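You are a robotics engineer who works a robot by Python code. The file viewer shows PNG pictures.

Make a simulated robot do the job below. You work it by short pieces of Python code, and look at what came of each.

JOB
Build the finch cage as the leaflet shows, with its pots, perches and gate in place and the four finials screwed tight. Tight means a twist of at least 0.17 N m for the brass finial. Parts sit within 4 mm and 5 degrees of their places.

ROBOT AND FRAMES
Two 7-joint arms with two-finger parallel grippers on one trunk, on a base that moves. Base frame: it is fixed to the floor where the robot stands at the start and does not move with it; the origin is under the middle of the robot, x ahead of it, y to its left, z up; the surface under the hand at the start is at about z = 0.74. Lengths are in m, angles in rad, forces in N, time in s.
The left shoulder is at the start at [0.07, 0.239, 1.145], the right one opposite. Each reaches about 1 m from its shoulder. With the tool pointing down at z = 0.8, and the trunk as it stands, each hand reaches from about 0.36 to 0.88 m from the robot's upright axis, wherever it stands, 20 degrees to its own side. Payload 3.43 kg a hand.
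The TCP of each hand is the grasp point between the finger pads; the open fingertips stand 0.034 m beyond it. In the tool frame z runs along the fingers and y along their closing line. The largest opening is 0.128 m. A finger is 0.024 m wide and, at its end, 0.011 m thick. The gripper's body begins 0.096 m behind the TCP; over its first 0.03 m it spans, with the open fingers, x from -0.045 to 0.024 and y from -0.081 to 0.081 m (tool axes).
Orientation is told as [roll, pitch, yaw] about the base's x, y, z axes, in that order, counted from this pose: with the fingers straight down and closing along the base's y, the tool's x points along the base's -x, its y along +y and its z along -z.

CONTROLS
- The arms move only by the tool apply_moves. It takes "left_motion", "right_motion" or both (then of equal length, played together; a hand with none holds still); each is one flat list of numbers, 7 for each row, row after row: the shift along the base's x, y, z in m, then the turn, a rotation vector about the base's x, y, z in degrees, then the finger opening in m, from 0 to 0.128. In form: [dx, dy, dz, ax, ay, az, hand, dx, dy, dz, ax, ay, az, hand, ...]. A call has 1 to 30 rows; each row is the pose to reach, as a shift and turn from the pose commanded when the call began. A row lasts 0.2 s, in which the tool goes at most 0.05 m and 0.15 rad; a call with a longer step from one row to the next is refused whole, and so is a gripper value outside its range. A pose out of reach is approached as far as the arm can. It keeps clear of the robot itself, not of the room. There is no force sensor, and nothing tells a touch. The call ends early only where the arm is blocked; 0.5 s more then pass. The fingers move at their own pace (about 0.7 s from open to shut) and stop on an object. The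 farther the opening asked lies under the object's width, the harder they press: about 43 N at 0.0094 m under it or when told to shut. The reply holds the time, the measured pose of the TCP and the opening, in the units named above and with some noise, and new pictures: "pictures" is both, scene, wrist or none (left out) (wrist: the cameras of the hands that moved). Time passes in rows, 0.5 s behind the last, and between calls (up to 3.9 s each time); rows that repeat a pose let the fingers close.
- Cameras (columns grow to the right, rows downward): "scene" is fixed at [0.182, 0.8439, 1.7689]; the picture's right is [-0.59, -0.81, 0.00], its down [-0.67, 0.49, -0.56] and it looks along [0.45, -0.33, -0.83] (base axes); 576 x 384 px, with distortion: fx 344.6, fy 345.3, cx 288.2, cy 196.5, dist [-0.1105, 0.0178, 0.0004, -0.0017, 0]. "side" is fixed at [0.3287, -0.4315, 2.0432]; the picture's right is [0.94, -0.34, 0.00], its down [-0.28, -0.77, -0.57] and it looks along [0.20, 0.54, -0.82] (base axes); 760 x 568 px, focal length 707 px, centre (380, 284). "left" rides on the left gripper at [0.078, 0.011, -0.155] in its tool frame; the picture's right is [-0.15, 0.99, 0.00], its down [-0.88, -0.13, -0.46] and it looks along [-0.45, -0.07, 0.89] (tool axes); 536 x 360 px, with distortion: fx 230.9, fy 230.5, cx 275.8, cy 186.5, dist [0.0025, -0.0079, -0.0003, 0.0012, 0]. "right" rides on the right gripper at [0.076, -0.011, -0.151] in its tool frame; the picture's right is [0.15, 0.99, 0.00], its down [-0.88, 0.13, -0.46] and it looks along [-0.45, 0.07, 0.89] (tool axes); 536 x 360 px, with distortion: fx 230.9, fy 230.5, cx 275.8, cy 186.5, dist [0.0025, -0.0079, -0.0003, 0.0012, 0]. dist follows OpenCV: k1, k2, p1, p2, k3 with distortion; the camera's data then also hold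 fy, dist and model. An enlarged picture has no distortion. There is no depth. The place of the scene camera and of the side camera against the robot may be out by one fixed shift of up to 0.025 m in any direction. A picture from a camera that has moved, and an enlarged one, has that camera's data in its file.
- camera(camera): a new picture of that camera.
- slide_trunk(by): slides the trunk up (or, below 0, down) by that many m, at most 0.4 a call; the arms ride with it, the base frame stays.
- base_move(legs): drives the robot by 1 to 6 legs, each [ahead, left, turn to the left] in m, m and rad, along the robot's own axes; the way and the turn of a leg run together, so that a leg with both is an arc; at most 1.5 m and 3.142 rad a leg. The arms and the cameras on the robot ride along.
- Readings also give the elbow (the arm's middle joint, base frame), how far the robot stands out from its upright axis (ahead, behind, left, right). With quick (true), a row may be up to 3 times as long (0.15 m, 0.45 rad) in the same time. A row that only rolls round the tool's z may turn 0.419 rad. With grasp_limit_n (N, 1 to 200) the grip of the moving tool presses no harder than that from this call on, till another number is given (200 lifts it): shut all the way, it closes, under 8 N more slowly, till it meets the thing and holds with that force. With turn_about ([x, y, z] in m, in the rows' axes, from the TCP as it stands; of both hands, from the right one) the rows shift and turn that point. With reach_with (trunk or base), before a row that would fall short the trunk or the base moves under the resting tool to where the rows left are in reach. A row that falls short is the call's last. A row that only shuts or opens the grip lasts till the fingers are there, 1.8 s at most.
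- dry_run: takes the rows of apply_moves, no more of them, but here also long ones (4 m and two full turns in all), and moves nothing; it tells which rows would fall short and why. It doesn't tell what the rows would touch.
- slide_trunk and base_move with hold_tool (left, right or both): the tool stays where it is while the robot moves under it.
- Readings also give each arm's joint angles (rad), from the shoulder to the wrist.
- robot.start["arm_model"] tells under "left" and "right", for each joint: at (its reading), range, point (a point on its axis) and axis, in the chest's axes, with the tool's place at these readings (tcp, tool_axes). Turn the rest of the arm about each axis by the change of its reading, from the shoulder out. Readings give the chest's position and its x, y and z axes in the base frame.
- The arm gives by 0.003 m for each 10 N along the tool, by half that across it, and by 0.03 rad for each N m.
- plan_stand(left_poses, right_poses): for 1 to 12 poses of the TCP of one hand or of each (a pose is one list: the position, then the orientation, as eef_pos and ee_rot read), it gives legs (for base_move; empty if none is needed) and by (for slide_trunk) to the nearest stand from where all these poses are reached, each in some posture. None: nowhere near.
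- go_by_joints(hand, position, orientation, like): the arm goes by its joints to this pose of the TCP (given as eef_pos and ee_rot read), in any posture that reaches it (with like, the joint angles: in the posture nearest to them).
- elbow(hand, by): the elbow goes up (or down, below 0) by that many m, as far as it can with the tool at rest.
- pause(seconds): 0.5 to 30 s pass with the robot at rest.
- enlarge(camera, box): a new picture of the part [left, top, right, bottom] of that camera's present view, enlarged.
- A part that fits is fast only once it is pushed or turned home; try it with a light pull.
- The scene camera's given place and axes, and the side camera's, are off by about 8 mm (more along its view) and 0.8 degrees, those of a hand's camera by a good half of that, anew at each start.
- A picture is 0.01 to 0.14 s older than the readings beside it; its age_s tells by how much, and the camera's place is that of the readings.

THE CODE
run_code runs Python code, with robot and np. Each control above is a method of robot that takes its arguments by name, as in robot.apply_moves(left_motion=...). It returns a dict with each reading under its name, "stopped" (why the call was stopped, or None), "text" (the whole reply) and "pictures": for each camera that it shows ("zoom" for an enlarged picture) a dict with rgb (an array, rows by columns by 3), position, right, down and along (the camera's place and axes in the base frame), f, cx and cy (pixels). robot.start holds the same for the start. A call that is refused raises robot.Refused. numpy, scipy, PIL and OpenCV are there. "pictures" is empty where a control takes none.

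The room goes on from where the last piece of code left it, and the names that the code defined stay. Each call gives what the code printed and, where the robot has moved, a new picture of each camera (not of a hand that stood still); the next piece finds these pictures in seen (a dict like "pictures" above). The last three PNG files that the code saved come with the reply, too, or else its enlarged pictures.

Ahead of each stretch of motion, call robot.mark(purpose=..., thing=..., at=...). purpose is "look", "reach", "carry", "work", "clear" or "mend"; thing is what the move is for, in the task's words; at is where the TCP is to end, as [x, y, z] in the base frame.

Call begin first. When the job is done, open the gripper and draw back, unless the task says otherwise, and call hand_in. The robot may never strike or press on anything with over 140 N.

Request:
begin()

```text
The code runs in /workdir/runs/start0.
time: 0.0
left_eef_pos: [0.4182, 0.5317, 1.1128]
left_ee_rot: [-0.001, 0.0, 0.001]
left_opening: 0.1279
left_joint angles: [2.278, 1.438, -1.756, 1.932, 1.855, -2.016, 0.552]
left_elbow: [0.1416, 0.6587, 1.1972]
right_eef_pos: [0.7067, 0.0046, 1.1083]
right_ee_rot: [-0.002, 0.002, 0.001]
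right_opening: 0.128
right_joint angles: [1.806, 0.079, -1.405, 0.99, -1.473, 1.85, -2.196]
right_elbow: [0.4844, -0.2409, 1.2499]
trunk travel left (down, up): [-0.625, 0.315]
robot x, y, heading: [-0.0018, 0.0047, -0.001]
stands out: [0.761, 0.299, 0.734, 0.318]
chest position: [0.0037, 0.0033, 1.1445]
chest axes: [[1.0, 0.0, -0.0038], [0.0, 1.0, -0.0021], [0.0038, 0.0021, 1.0]]
at 0 s; pictures: scene, right, left, side
```

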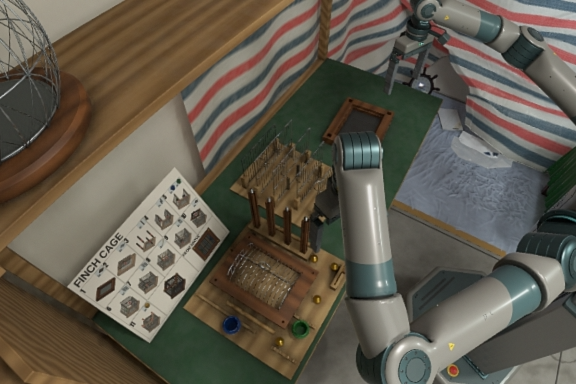

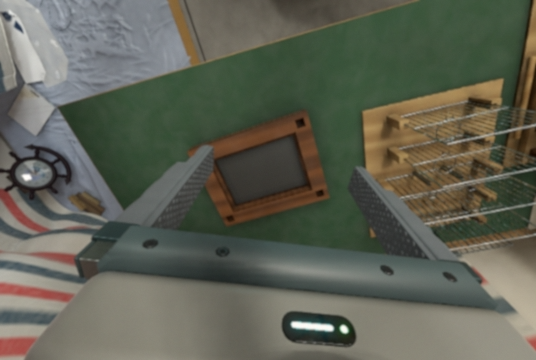

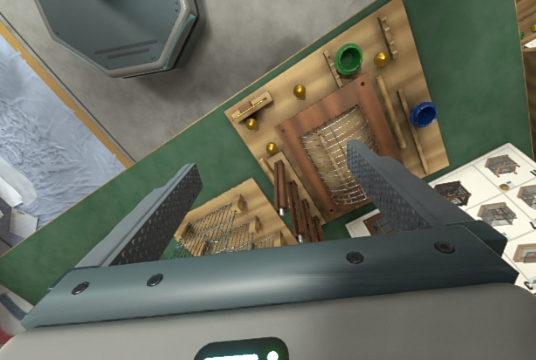

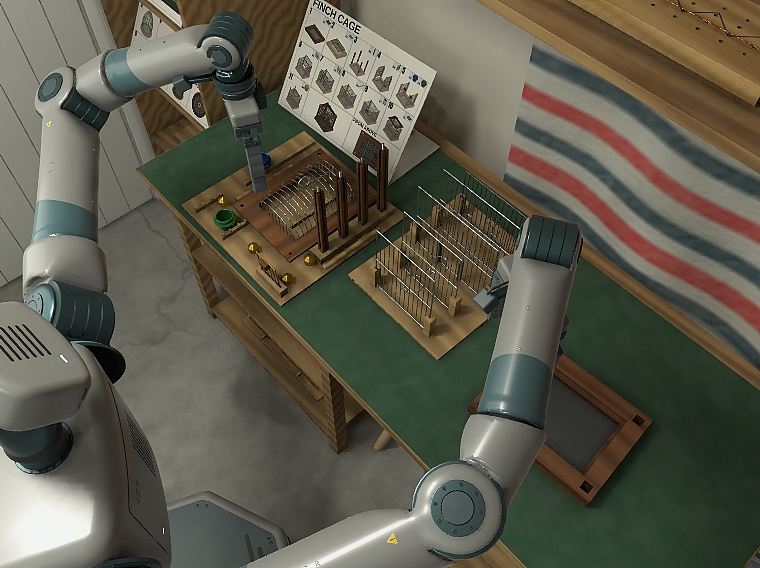

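```python
from PIL import Image
import cv2, json
def save(p,name,scale=1):
    im=Image.fromarray(p['rgb'] if isinstance(p,dict) else p)
    if scale!=1: im=im.resize((int(im.width*scale),int(im.height*scale)),Image.LANCZOS)
    im.save(name)
print(robot.start.keys())
print(robot.start['arm_model'])
r=robot.enlarge(camera='scene',box=[60,160,240,350]); z1=r['pictures']['zoom']; save(z1,'a.png')
print({k:v for k,v in z1.items() if k!='rgb'}, z1['rgb'].shape)
r=robot.enlarge(camera='side',box=[270,0,445,190]); z2=r['pictures']['zoom']; save(z2,'b.png')
print(z2['rgb'].shape)
```

```text
dict_keys(['stopped', 'text', 'time', 'left_eef_pos', 'left_ee_rot', 'left_opening', 'left_joint angles', 'left_elbow', 'right_eef_pos', 'right_ee_rot', 'right_opening', 'right_joint angles', 'right_elbow', 'trunk travel left (down, up)', 'robot x, y, heading', 'stands out', 'chest position', 'chest axes', 'pictures', 'arm_model'])
{'left': {'at': [2.27818, 1.4378, -1.75528, 1.93278, 1.85528, -2.01516, 0.55152], 'range': [[-1.15192, 2.96706], [-0.40143, 2.56563], [-2.56563, 2.56563], [0.03491, 2.51327], [-2.86234, 2.86234], [-2.00713, 2.00713], [-3.00197, 3.00197]], 'point': [[0.0657, 0.1608, 0.001], [0.0657, 0.237, 0.0011], [0.0786, 0.3643, 0.0125], [0.1367, 0.6572, 0.0553], [0.2323, 0.6349, 0.1104], [0.4078, 0.5265, 0.2095], [0.4081, 0.5267, 0.1545]], 'axis': [[0.0, -1.0, -0.0021], [-0.6526, -0.0016, 0.7577], [-0.1004, -0.991, -0.0886], [0.5038, 0.0262, -0.8634], [-0.7668, 0.4738, -0.4331], [-0.5232, -0.8522, -0.0061], [-0.0063, -0.0033, 1.0]], 'slides': [False, False, False, False, False, False, False], 'tcp': [0.4093, 0.5273, -0.0265], 'tool_axes': [[-1.0, -0.0008, -0.0063], [-0.0008, 1.0, 0.0033], [0.0063, 0.0033, -1.0]]}, 'right': {'at': [1.80624, 0.07784, -1.40429, 0.98943, -1.47236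, 1.8497, -2.19597], 'range': [[-1.15192, 2.96706], [-0.40143, 2.56563], [-2.56563, 2.56563], [0.03491, 2.51327], [-2.86234, 2.86234], [-2.00713, 2.00713], [-3.00197, 3.00197]], 'point': [[0.0657, -0.1657, 0.0003], [0.0657, -0.2419, 0.0001], [0.1902, -0.2519, 0.0304], [0.4818, -0.2433, 0.1072], [0.568, -0.1792, 0.1407], [0.6965, -0.0011, 0.205], [0.6968, -0.0009, 0.15]], 'axis': [[0.0, -1.0, -0.0021], [0.237, 0.0021, -0.9715], [0.9686, -0.0782, 0.2361], [-0.2463, -0.1673, 0.9547], [0.5613, 0.7784, 0.2812], [-0.8105, 0.5857, -0.0034], [0.0064, 0.003, -1.0]], 'slides': [False, False, False, False, False, False, False], 'tcp': [0.698, -0.0004, -0.031], 'tool_axes': [[-1.0, 0.0005, -0.0064], [0.0005, 1.0, 0.003], [0.0064, 0.003, -1.0]]}}
{'position': array([0.182 , 0.8439, 1.7689]), 'right': array([-0.592, -0.806,  0.   ]), 'down': array([-0.6661,  0.4893, -0.5629]), 'along': array([ 0.4537, -0.3332, -0.8265]), 'f': 653.0, 'cx': 565.3, 'cy': 72.5, 'age_s': 0.111} (384, 576, 3)
(568, 760, 3)
at 0 s; pictures: a.png, b.png
```

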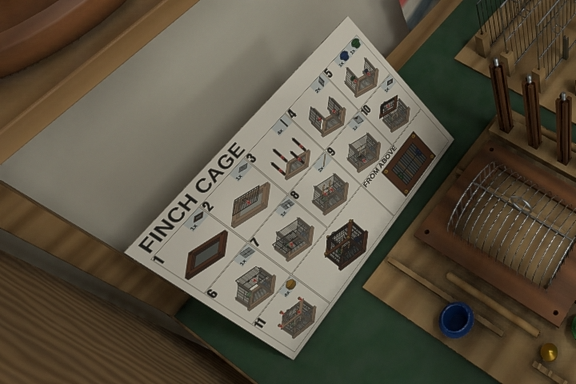

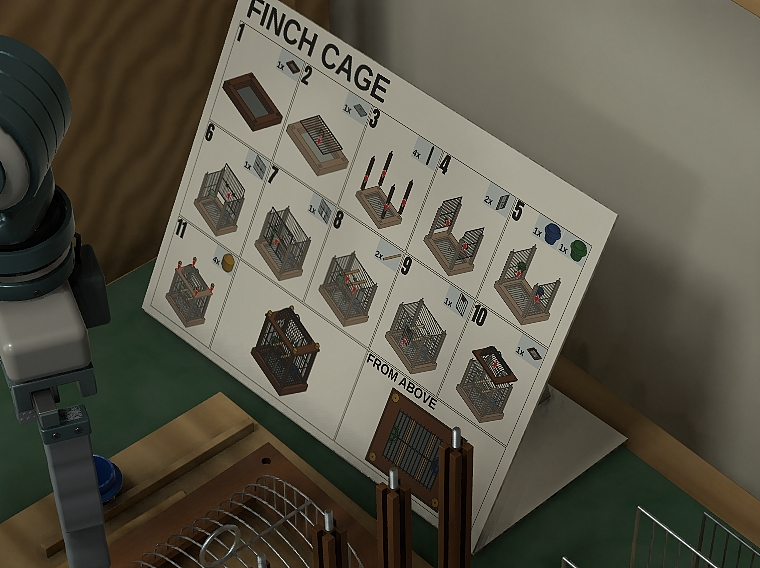

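```python
def zoom(cam,box,name=None,scale=1):
    r=robot.enlarge(camera=cam,box=list(box)); z=r['pictures']['zoom']
    if name: save(z,name,scale)
    return z
za=zoom('side',[300,10,380,70],'a.png',1.5)
zb=zoom('side',[350,40,440,110],'b.png',1.5)
zc=zoom('side',[280,50,370,120],'c.png',1.5)
print(za['f'],zb['f'])
```

```text
6692.3 5736.3
at 0 s; pictures: a.png, b.png, c.png
```

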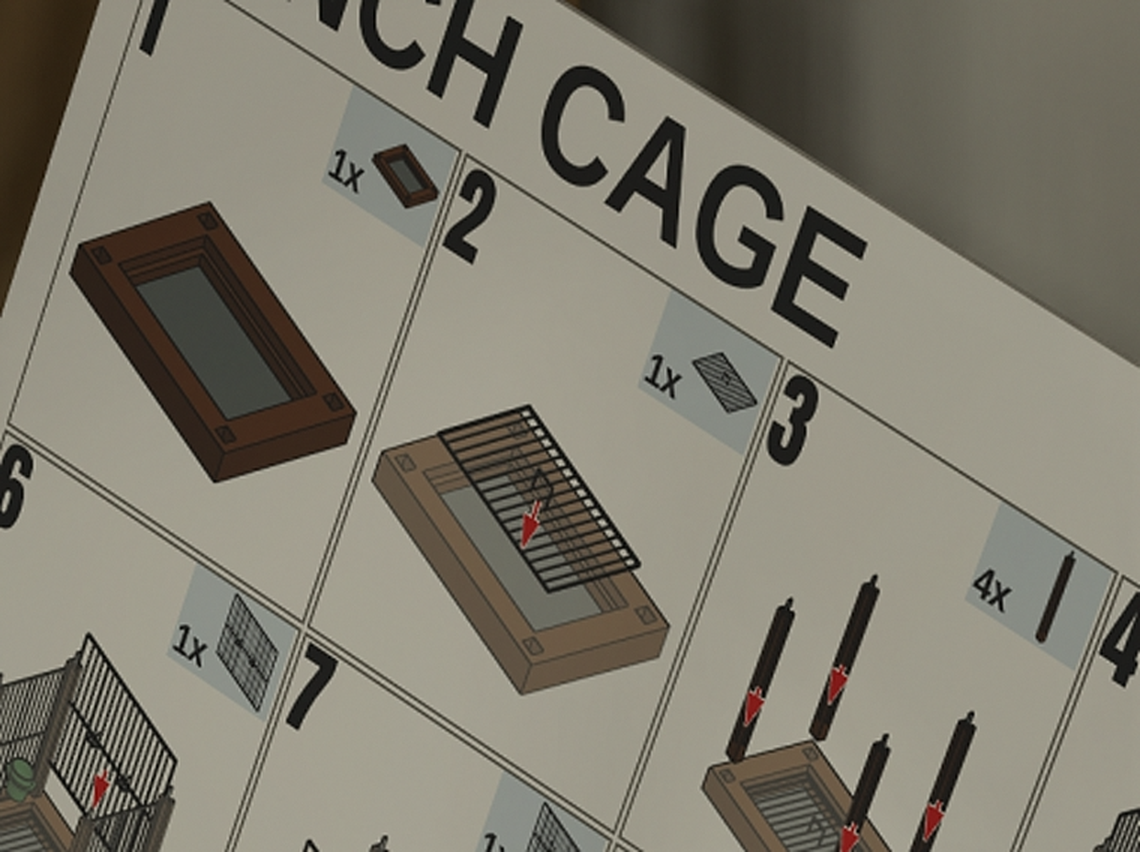

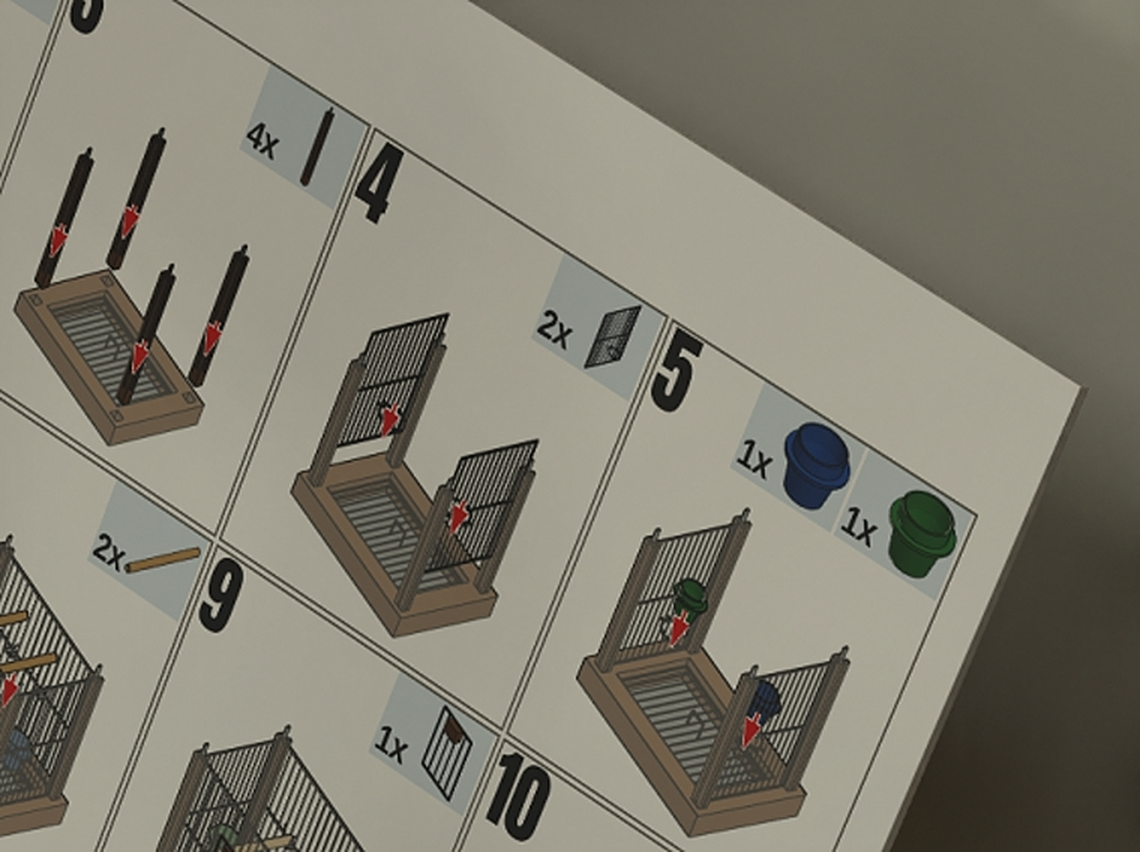

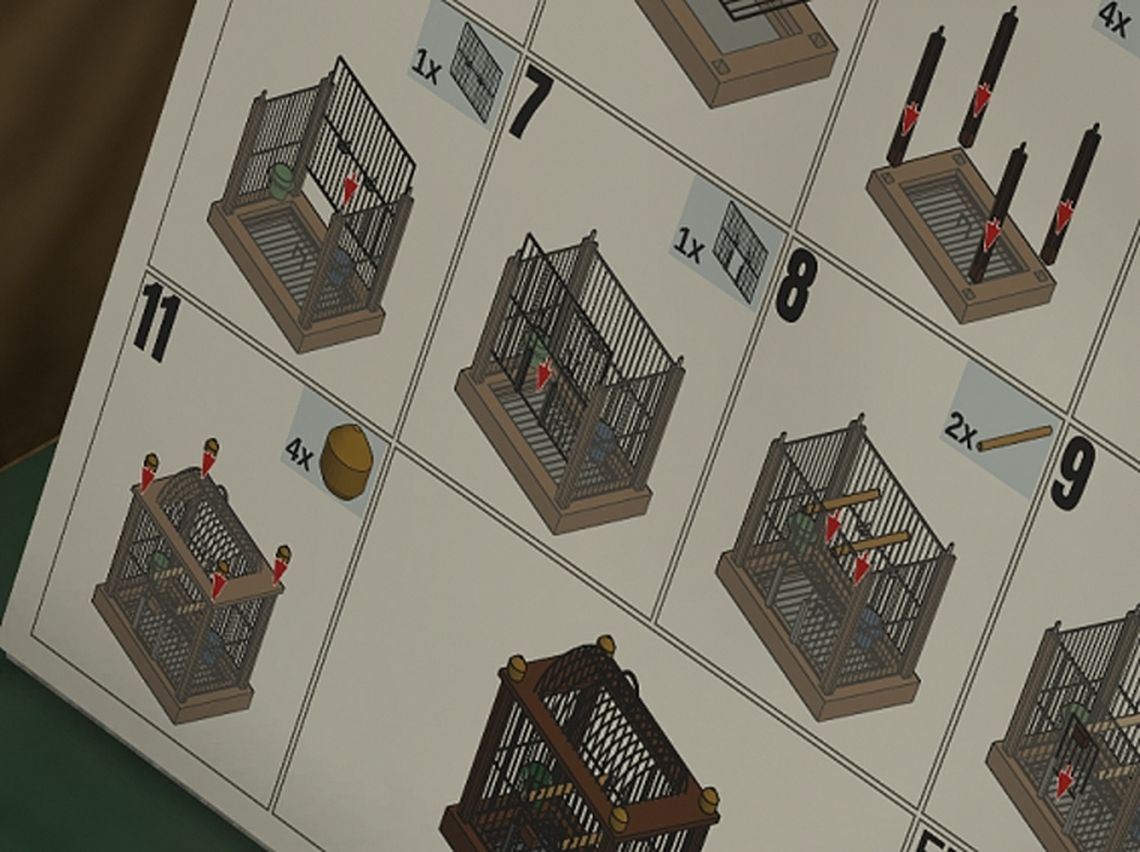

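```python
side0=robot.camera(camera='side')['pictures']['side']
print({k:v for k,v in side0.items() if k!='rgb'})
def ray(p,u,v):
    x=(u-p['cx'])/p['f']; y=(v-p['cy'])/p.get('fy',p['f'])
    if 'dist' in p and p['dist'] is not None:
        pt=cv2.undistortPoints(np.array([[[u,v]]],float),np.array([[p['f'],0,p['cx']],[0,p.get('fy',p['f']),p['cy']],[0,0,1]]),np.array(p['dist'],float))
        x,y=pt[0,0]
    d=np.array(p['along'])+x*np.array(p['right'])+y*np.array(p['down'])
    return d/np.linalg.norm(d)
def proj(p,X):
    X=np.atleast_2d(np.array(X,float))-np.array(p['position'])
    c=np.stack([X@np.array(p['right']),X@np.array(p['down']),X@np.array(p['along'])],1)
    x=c[:,0]/c[:,2]; y=c[:,1]/c[:,2]
    if 'dist' in p and p['dist'] is not None:
        k1,k2,p1,p2,k3=p['dist']; r2=x*x+y*y
        rad=1+k1*r2+k2*r2*r2+k3*r2**3
        x,y=x*rad+2*p1*x*y+p2*(r2+2*x*x), y*rad+p1*(r2+2*y*y)+2*p2*x*y
    return np.stack([p['cx']+p['f']*x,p['cy']+p.get('fy',p['f'])*y],1)
def onz(p,u,v,z):
    d=ray(p,u,v); o=np.array(p['position']); return o+d*(z-o[2])/d[2]
# leaflet corners in side picture
zs=[]
for x0 in (275,330,385):
    for y0 in (0,45,90,135):
        zs.append(zoom('side',[x0-8,max(y0-8,0),x0+64,y0+54]))
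z=zoom('side',[270,0,445,190])
def z2s(z,u,v): 
    return proj(side0,np.array(z['position'])+ray(z,u,v))[0]
cs=[z2s(z,*q) for q in [(248,-30),(618,214),(473,553),(143,308)]]
print(cs)
W,H=2400,1700
Hm=cv2.getPerspectiveTransform(np.float32([[0,0],[W,0],[W,H],[0,H]]),np.float32(cs))
uu,vv=np.meshgrid(np.arange(W),np.arange(H))
P=cv2.perspectiveTransform(np.stack([uu,vv],-1).astype(np.float32),Hm)
out=np.zeros((H,W,3),np.float32); wt=np.zeros((H,W),np.float32)
for z in zs:
    mx=(P[...,0]-side0['cx'])/side0['f']*z['f']+z['cx']; my=(P[...,1]-side0['cy'])/side0['f']*z['f']+z['cy']
    im=cv2.remap(z['rgb'],mx.astype(np.float32),my.astype(np.float32),cv2.INTER_CUBIC)
    w=np.clip(np.minimum(np.minimum(mx,759-mx),np.minimum(my,567-my)),0,None)**4
    out+=im*w[...,None]; wt+=w
leaf=np.clip(out/np.maximum(wt,1e-6)[...,None]*1.4,0,255).astype(np.uint8)
save(leaf,'a.png',0.7)
```

```text
{'position': array([ 0.3287, -0.4315,  2.0432]), 'right': array([ 0.9403, -0.3403,  0.    ]), 'down': array([-0.2788, -0.7704, -0.5734]), 'along': array([ 0.1951,  0.5392, -0.8193]), 'f': 706.9, 'cx': 380.0, 'cy': 284.0, 'age_s': 0.112}
[array([313.31359439, -10.0099819 ]), array([437.06298837,  71.60200248]), array([388.56806943, 184.98974642]), array([278.19728062, 103.04260106])]
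at 0 s; pictures: a.png
```

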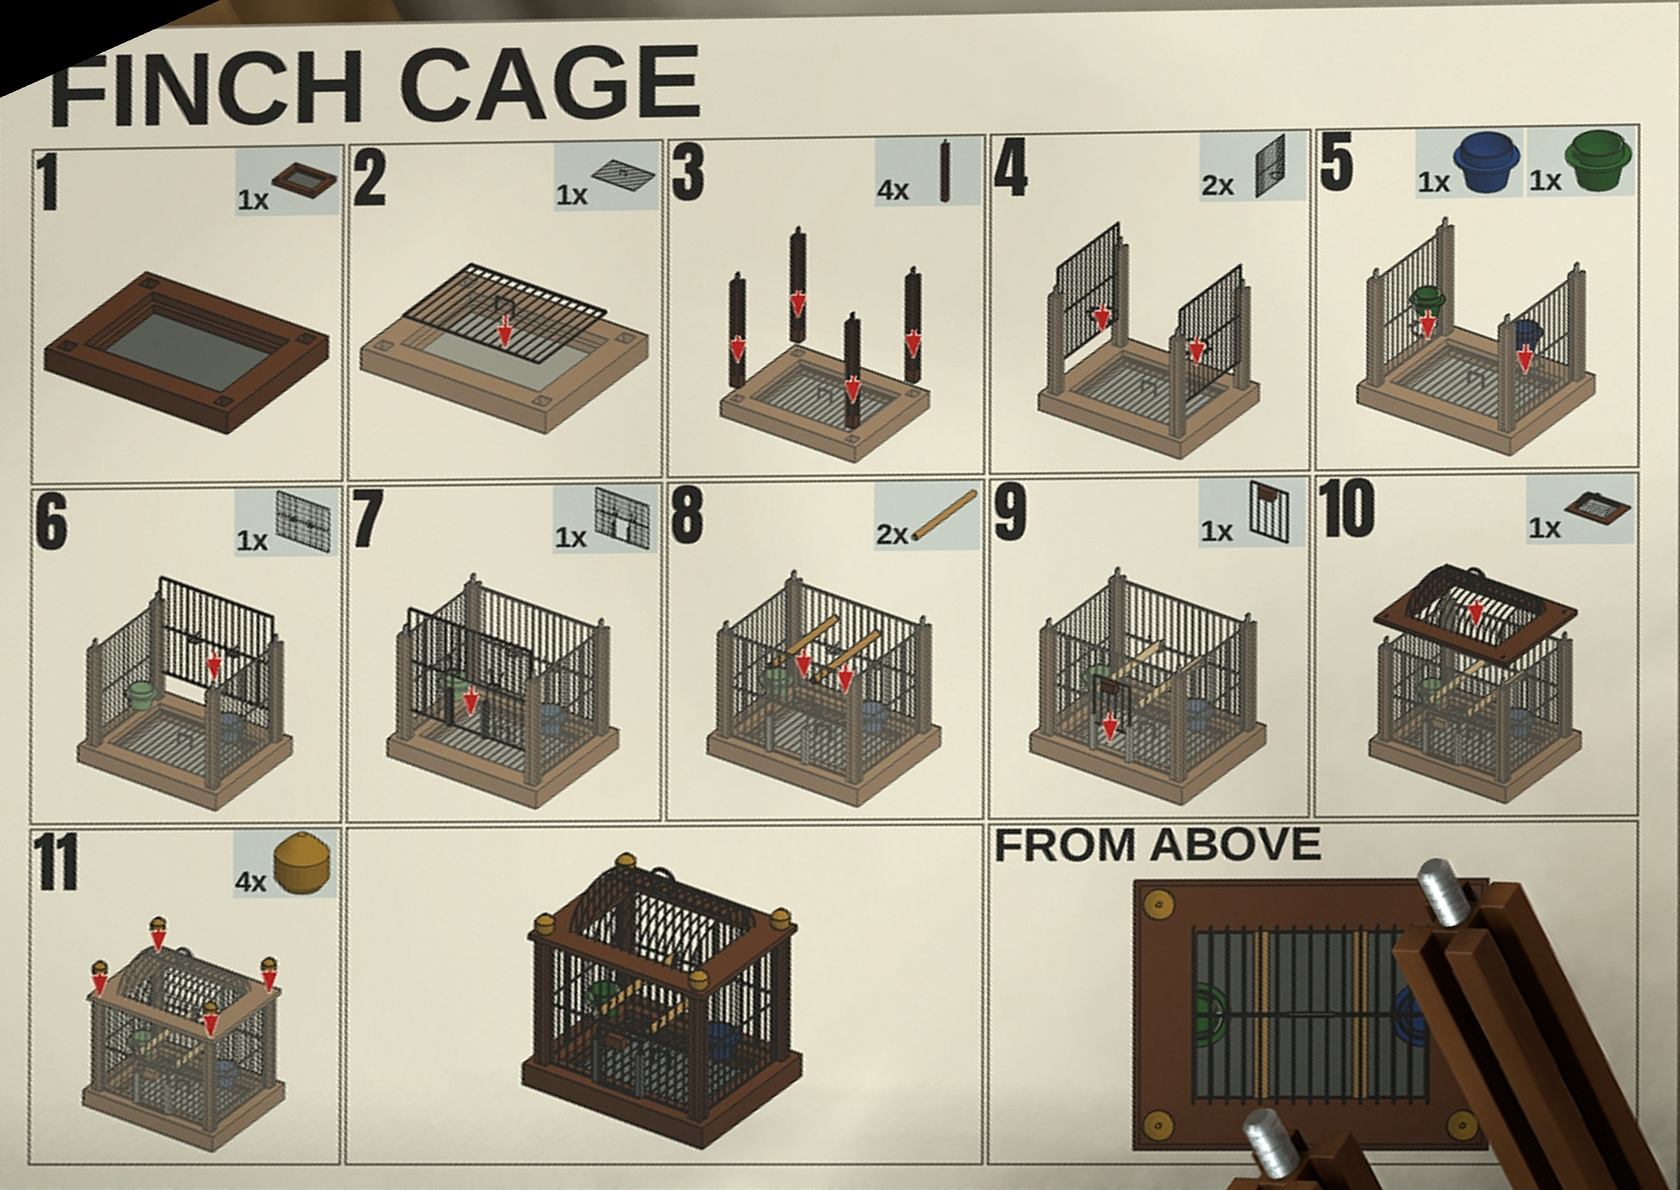

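```python
save(leaf[170:690,1400:2360],'a.png',1.7)
save(leaf[680:1180,40:960],'b.png',1.8)
save(leaf[680:1180,940:1880],'c.png',1.8)
```

```text
at 0 s; pictures: a.png, b.png, c.png
```

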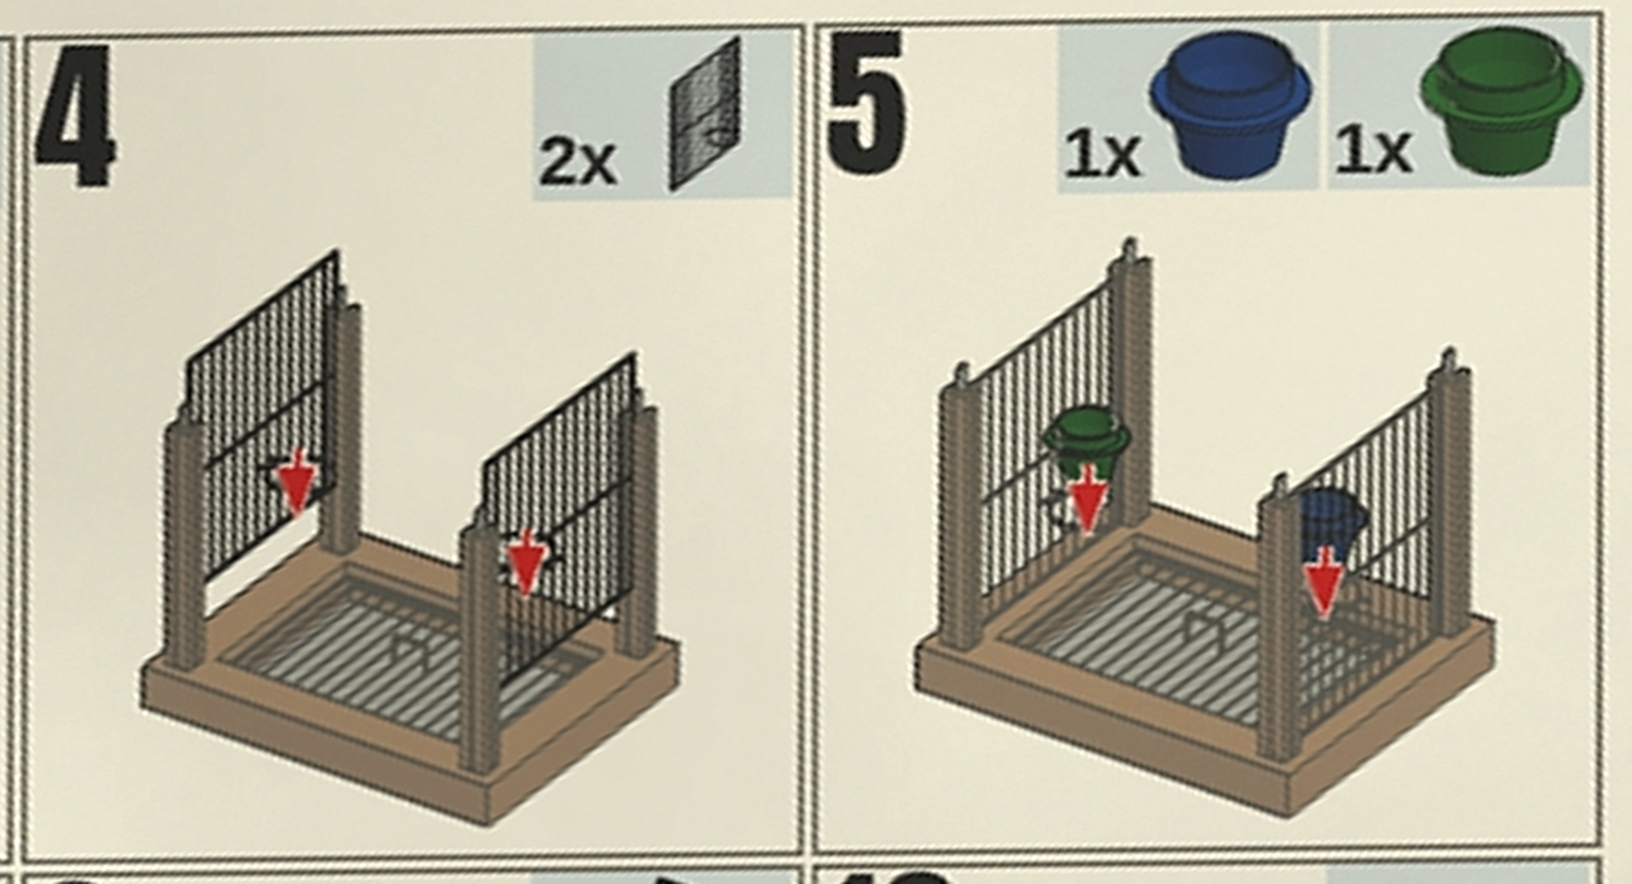

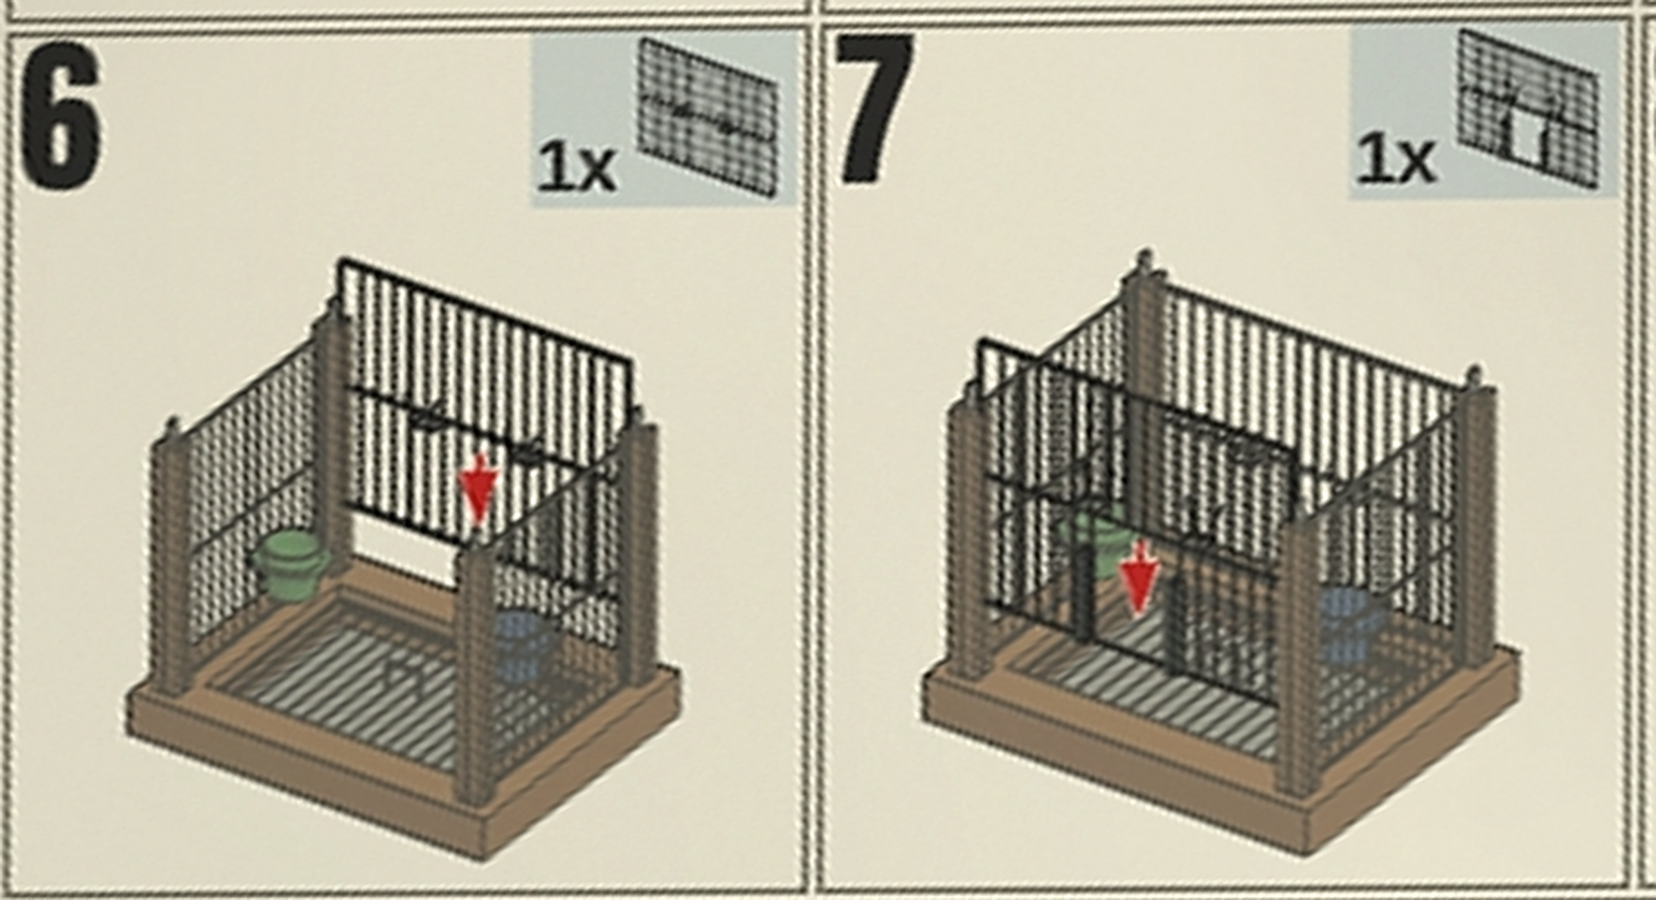

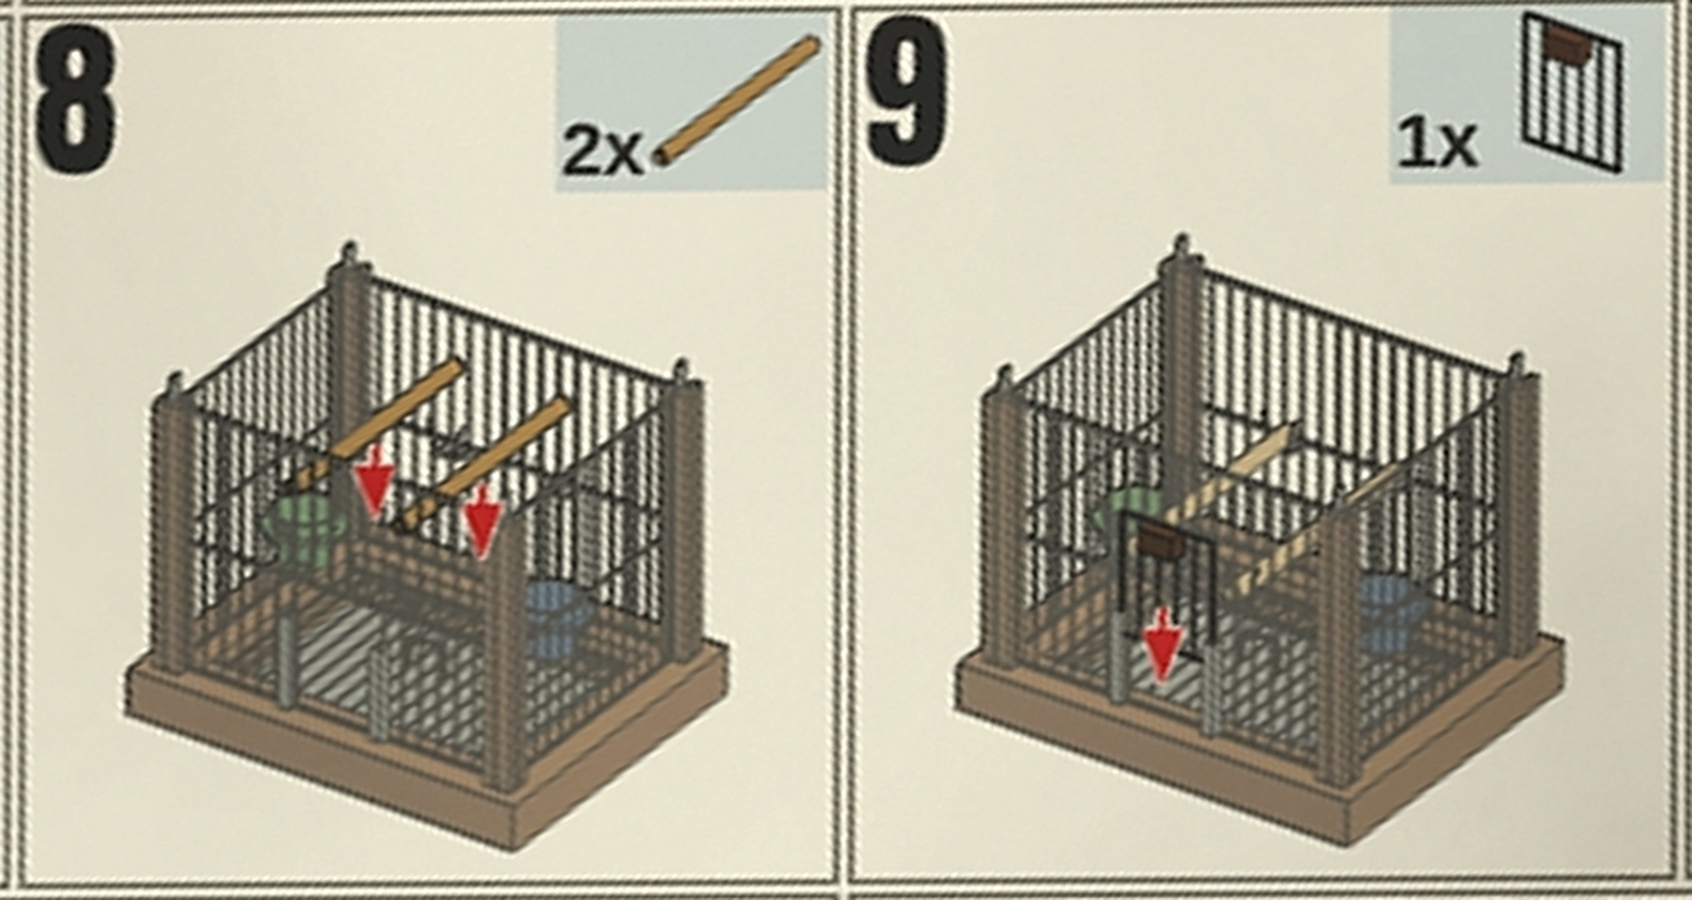

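```python
zoom('side',[170,120,410,310],'a.png',1.6)
zoom('side',[340,160,540,365],'b.png',1.6)
zoom('side',[490,340,670,515],'c.png',1.6)
```

```text
at 0 s; pictures: a.png, b.png, c.png
```

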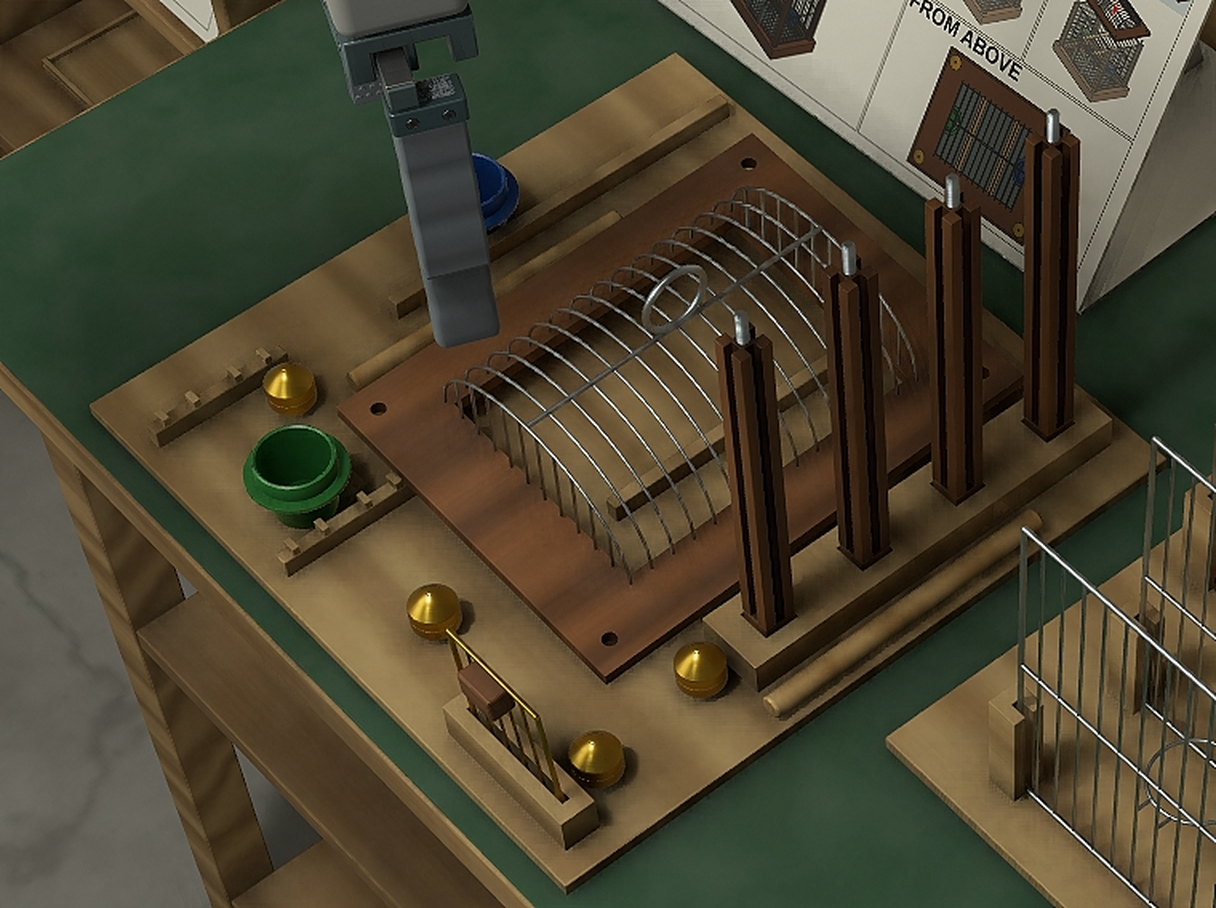

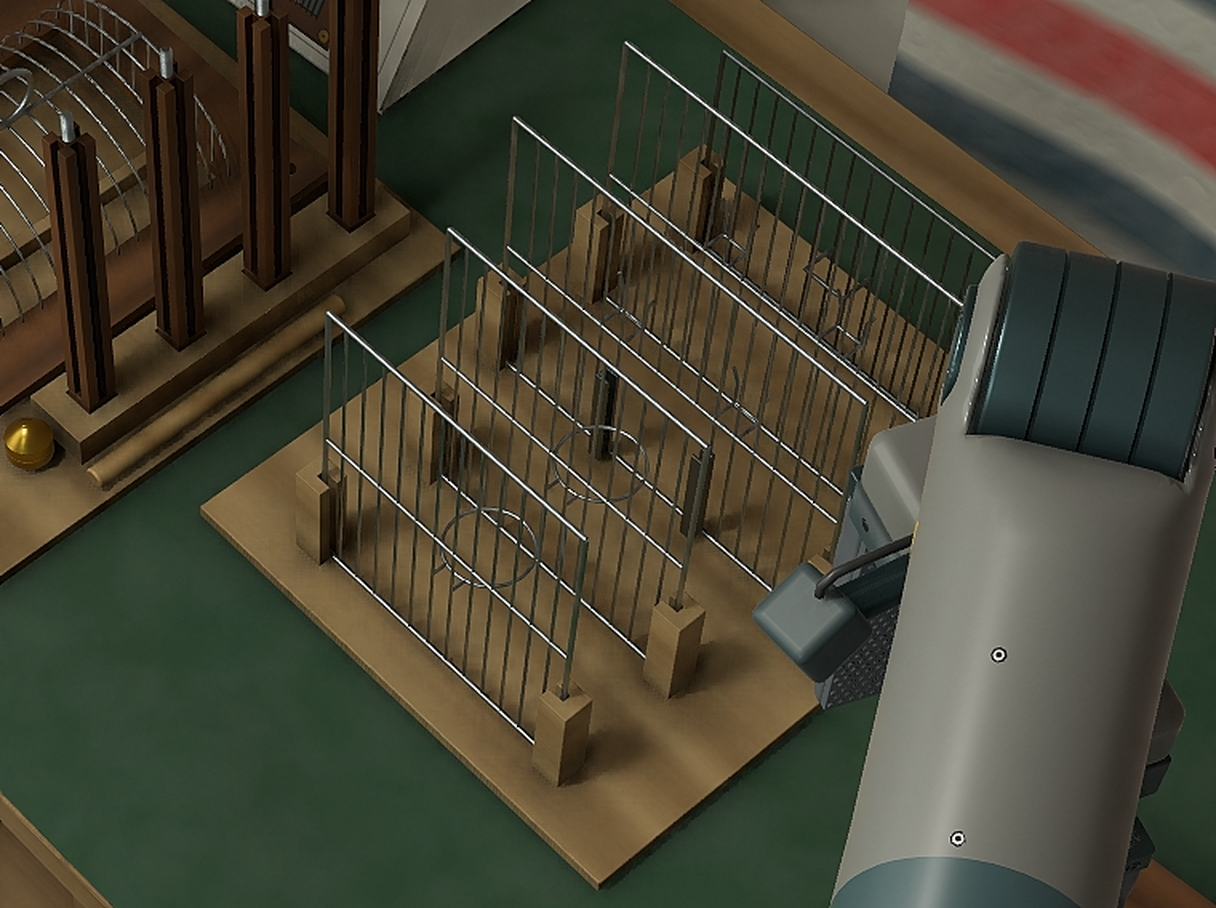

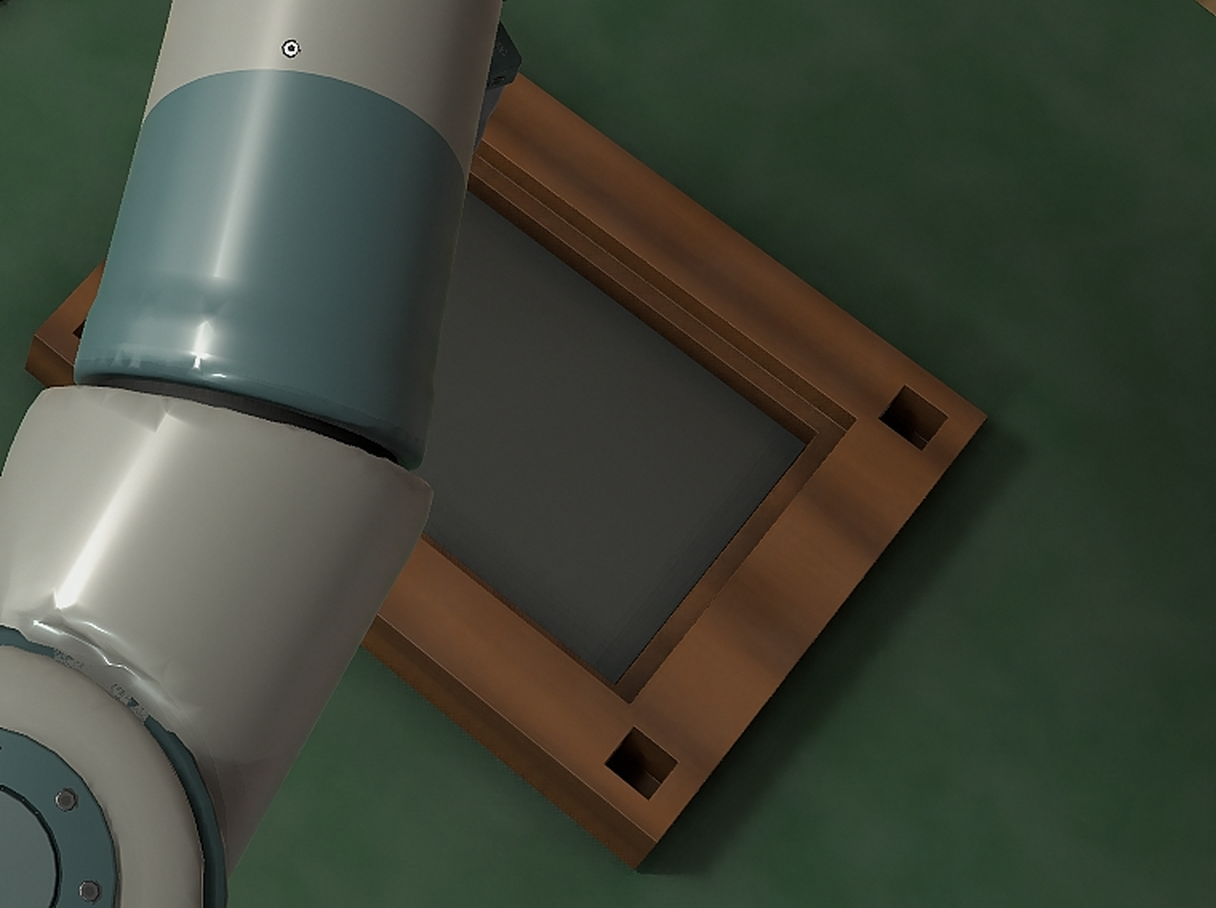

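```python
zoom('scene',[175,215,355,384],'a.png',2)
zoom('scene',[215,110,365,260],'b.png',2)
zoom('scene',[300,80,420,160],'c.png',2)
```

```text
at 0 s; pictures: a.png, b.png, c.png
```

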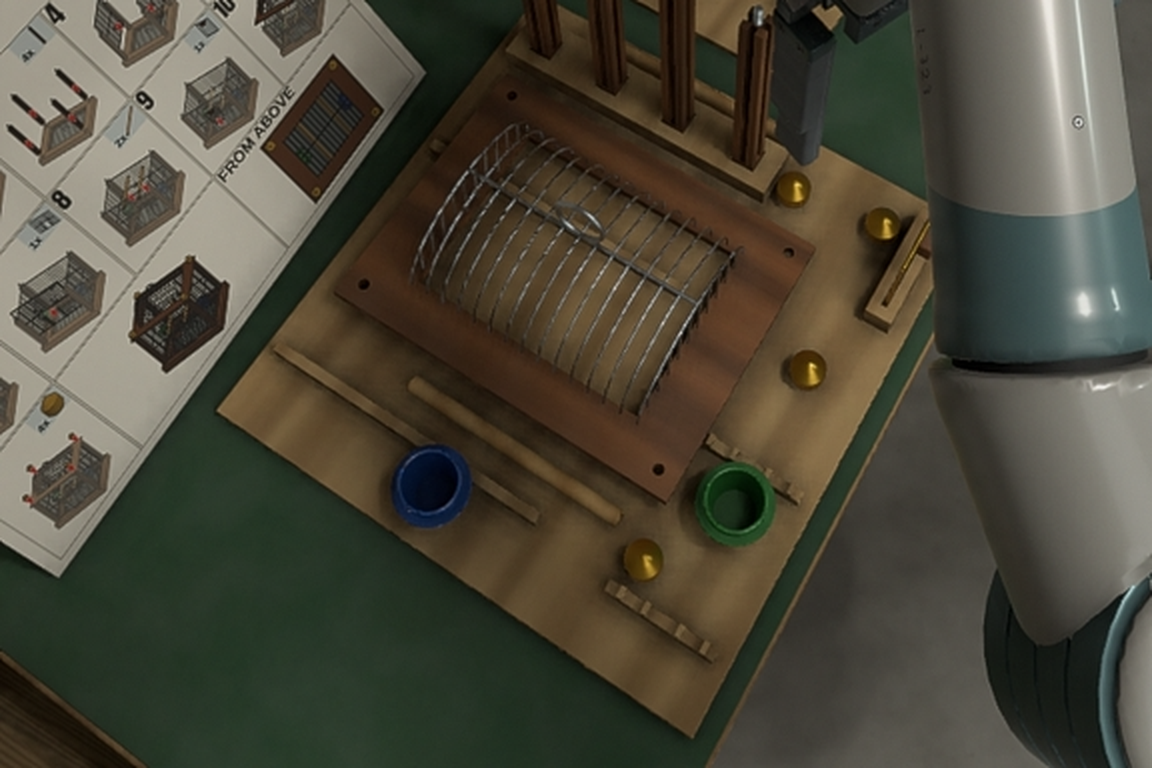

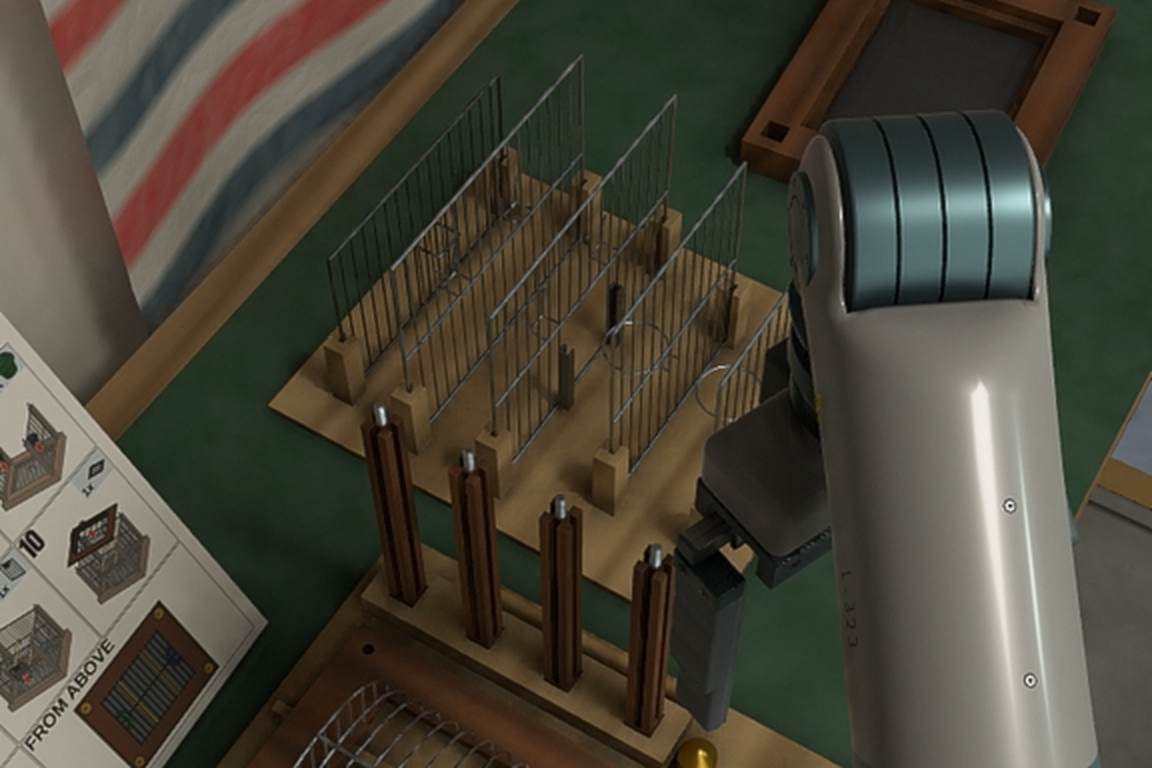

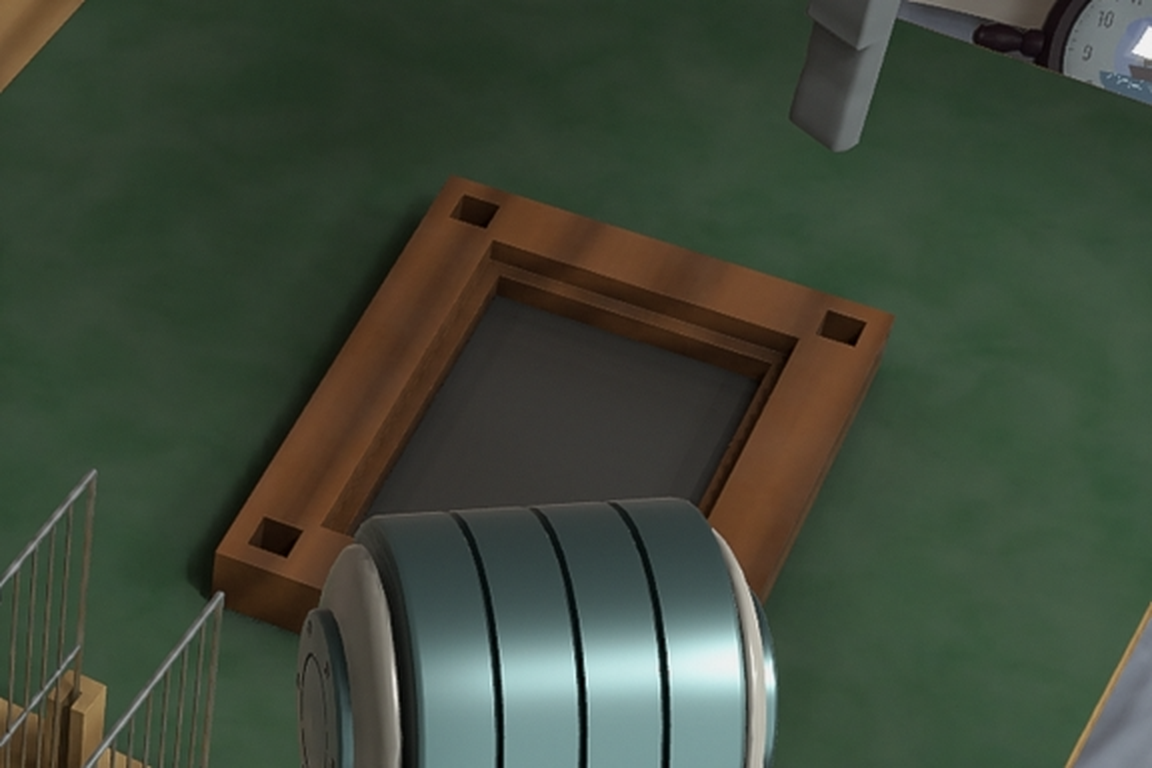

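```python
zoom('right',[170,95,350,235],'a.png',2.2)
zoom('right',[350,70,536,260],'b.png',2.2)
zoom('left',[215,0,460,250],'c.png',2.2)
```

```text
at 0 s; pictures: a.png, b.png, c.png
```

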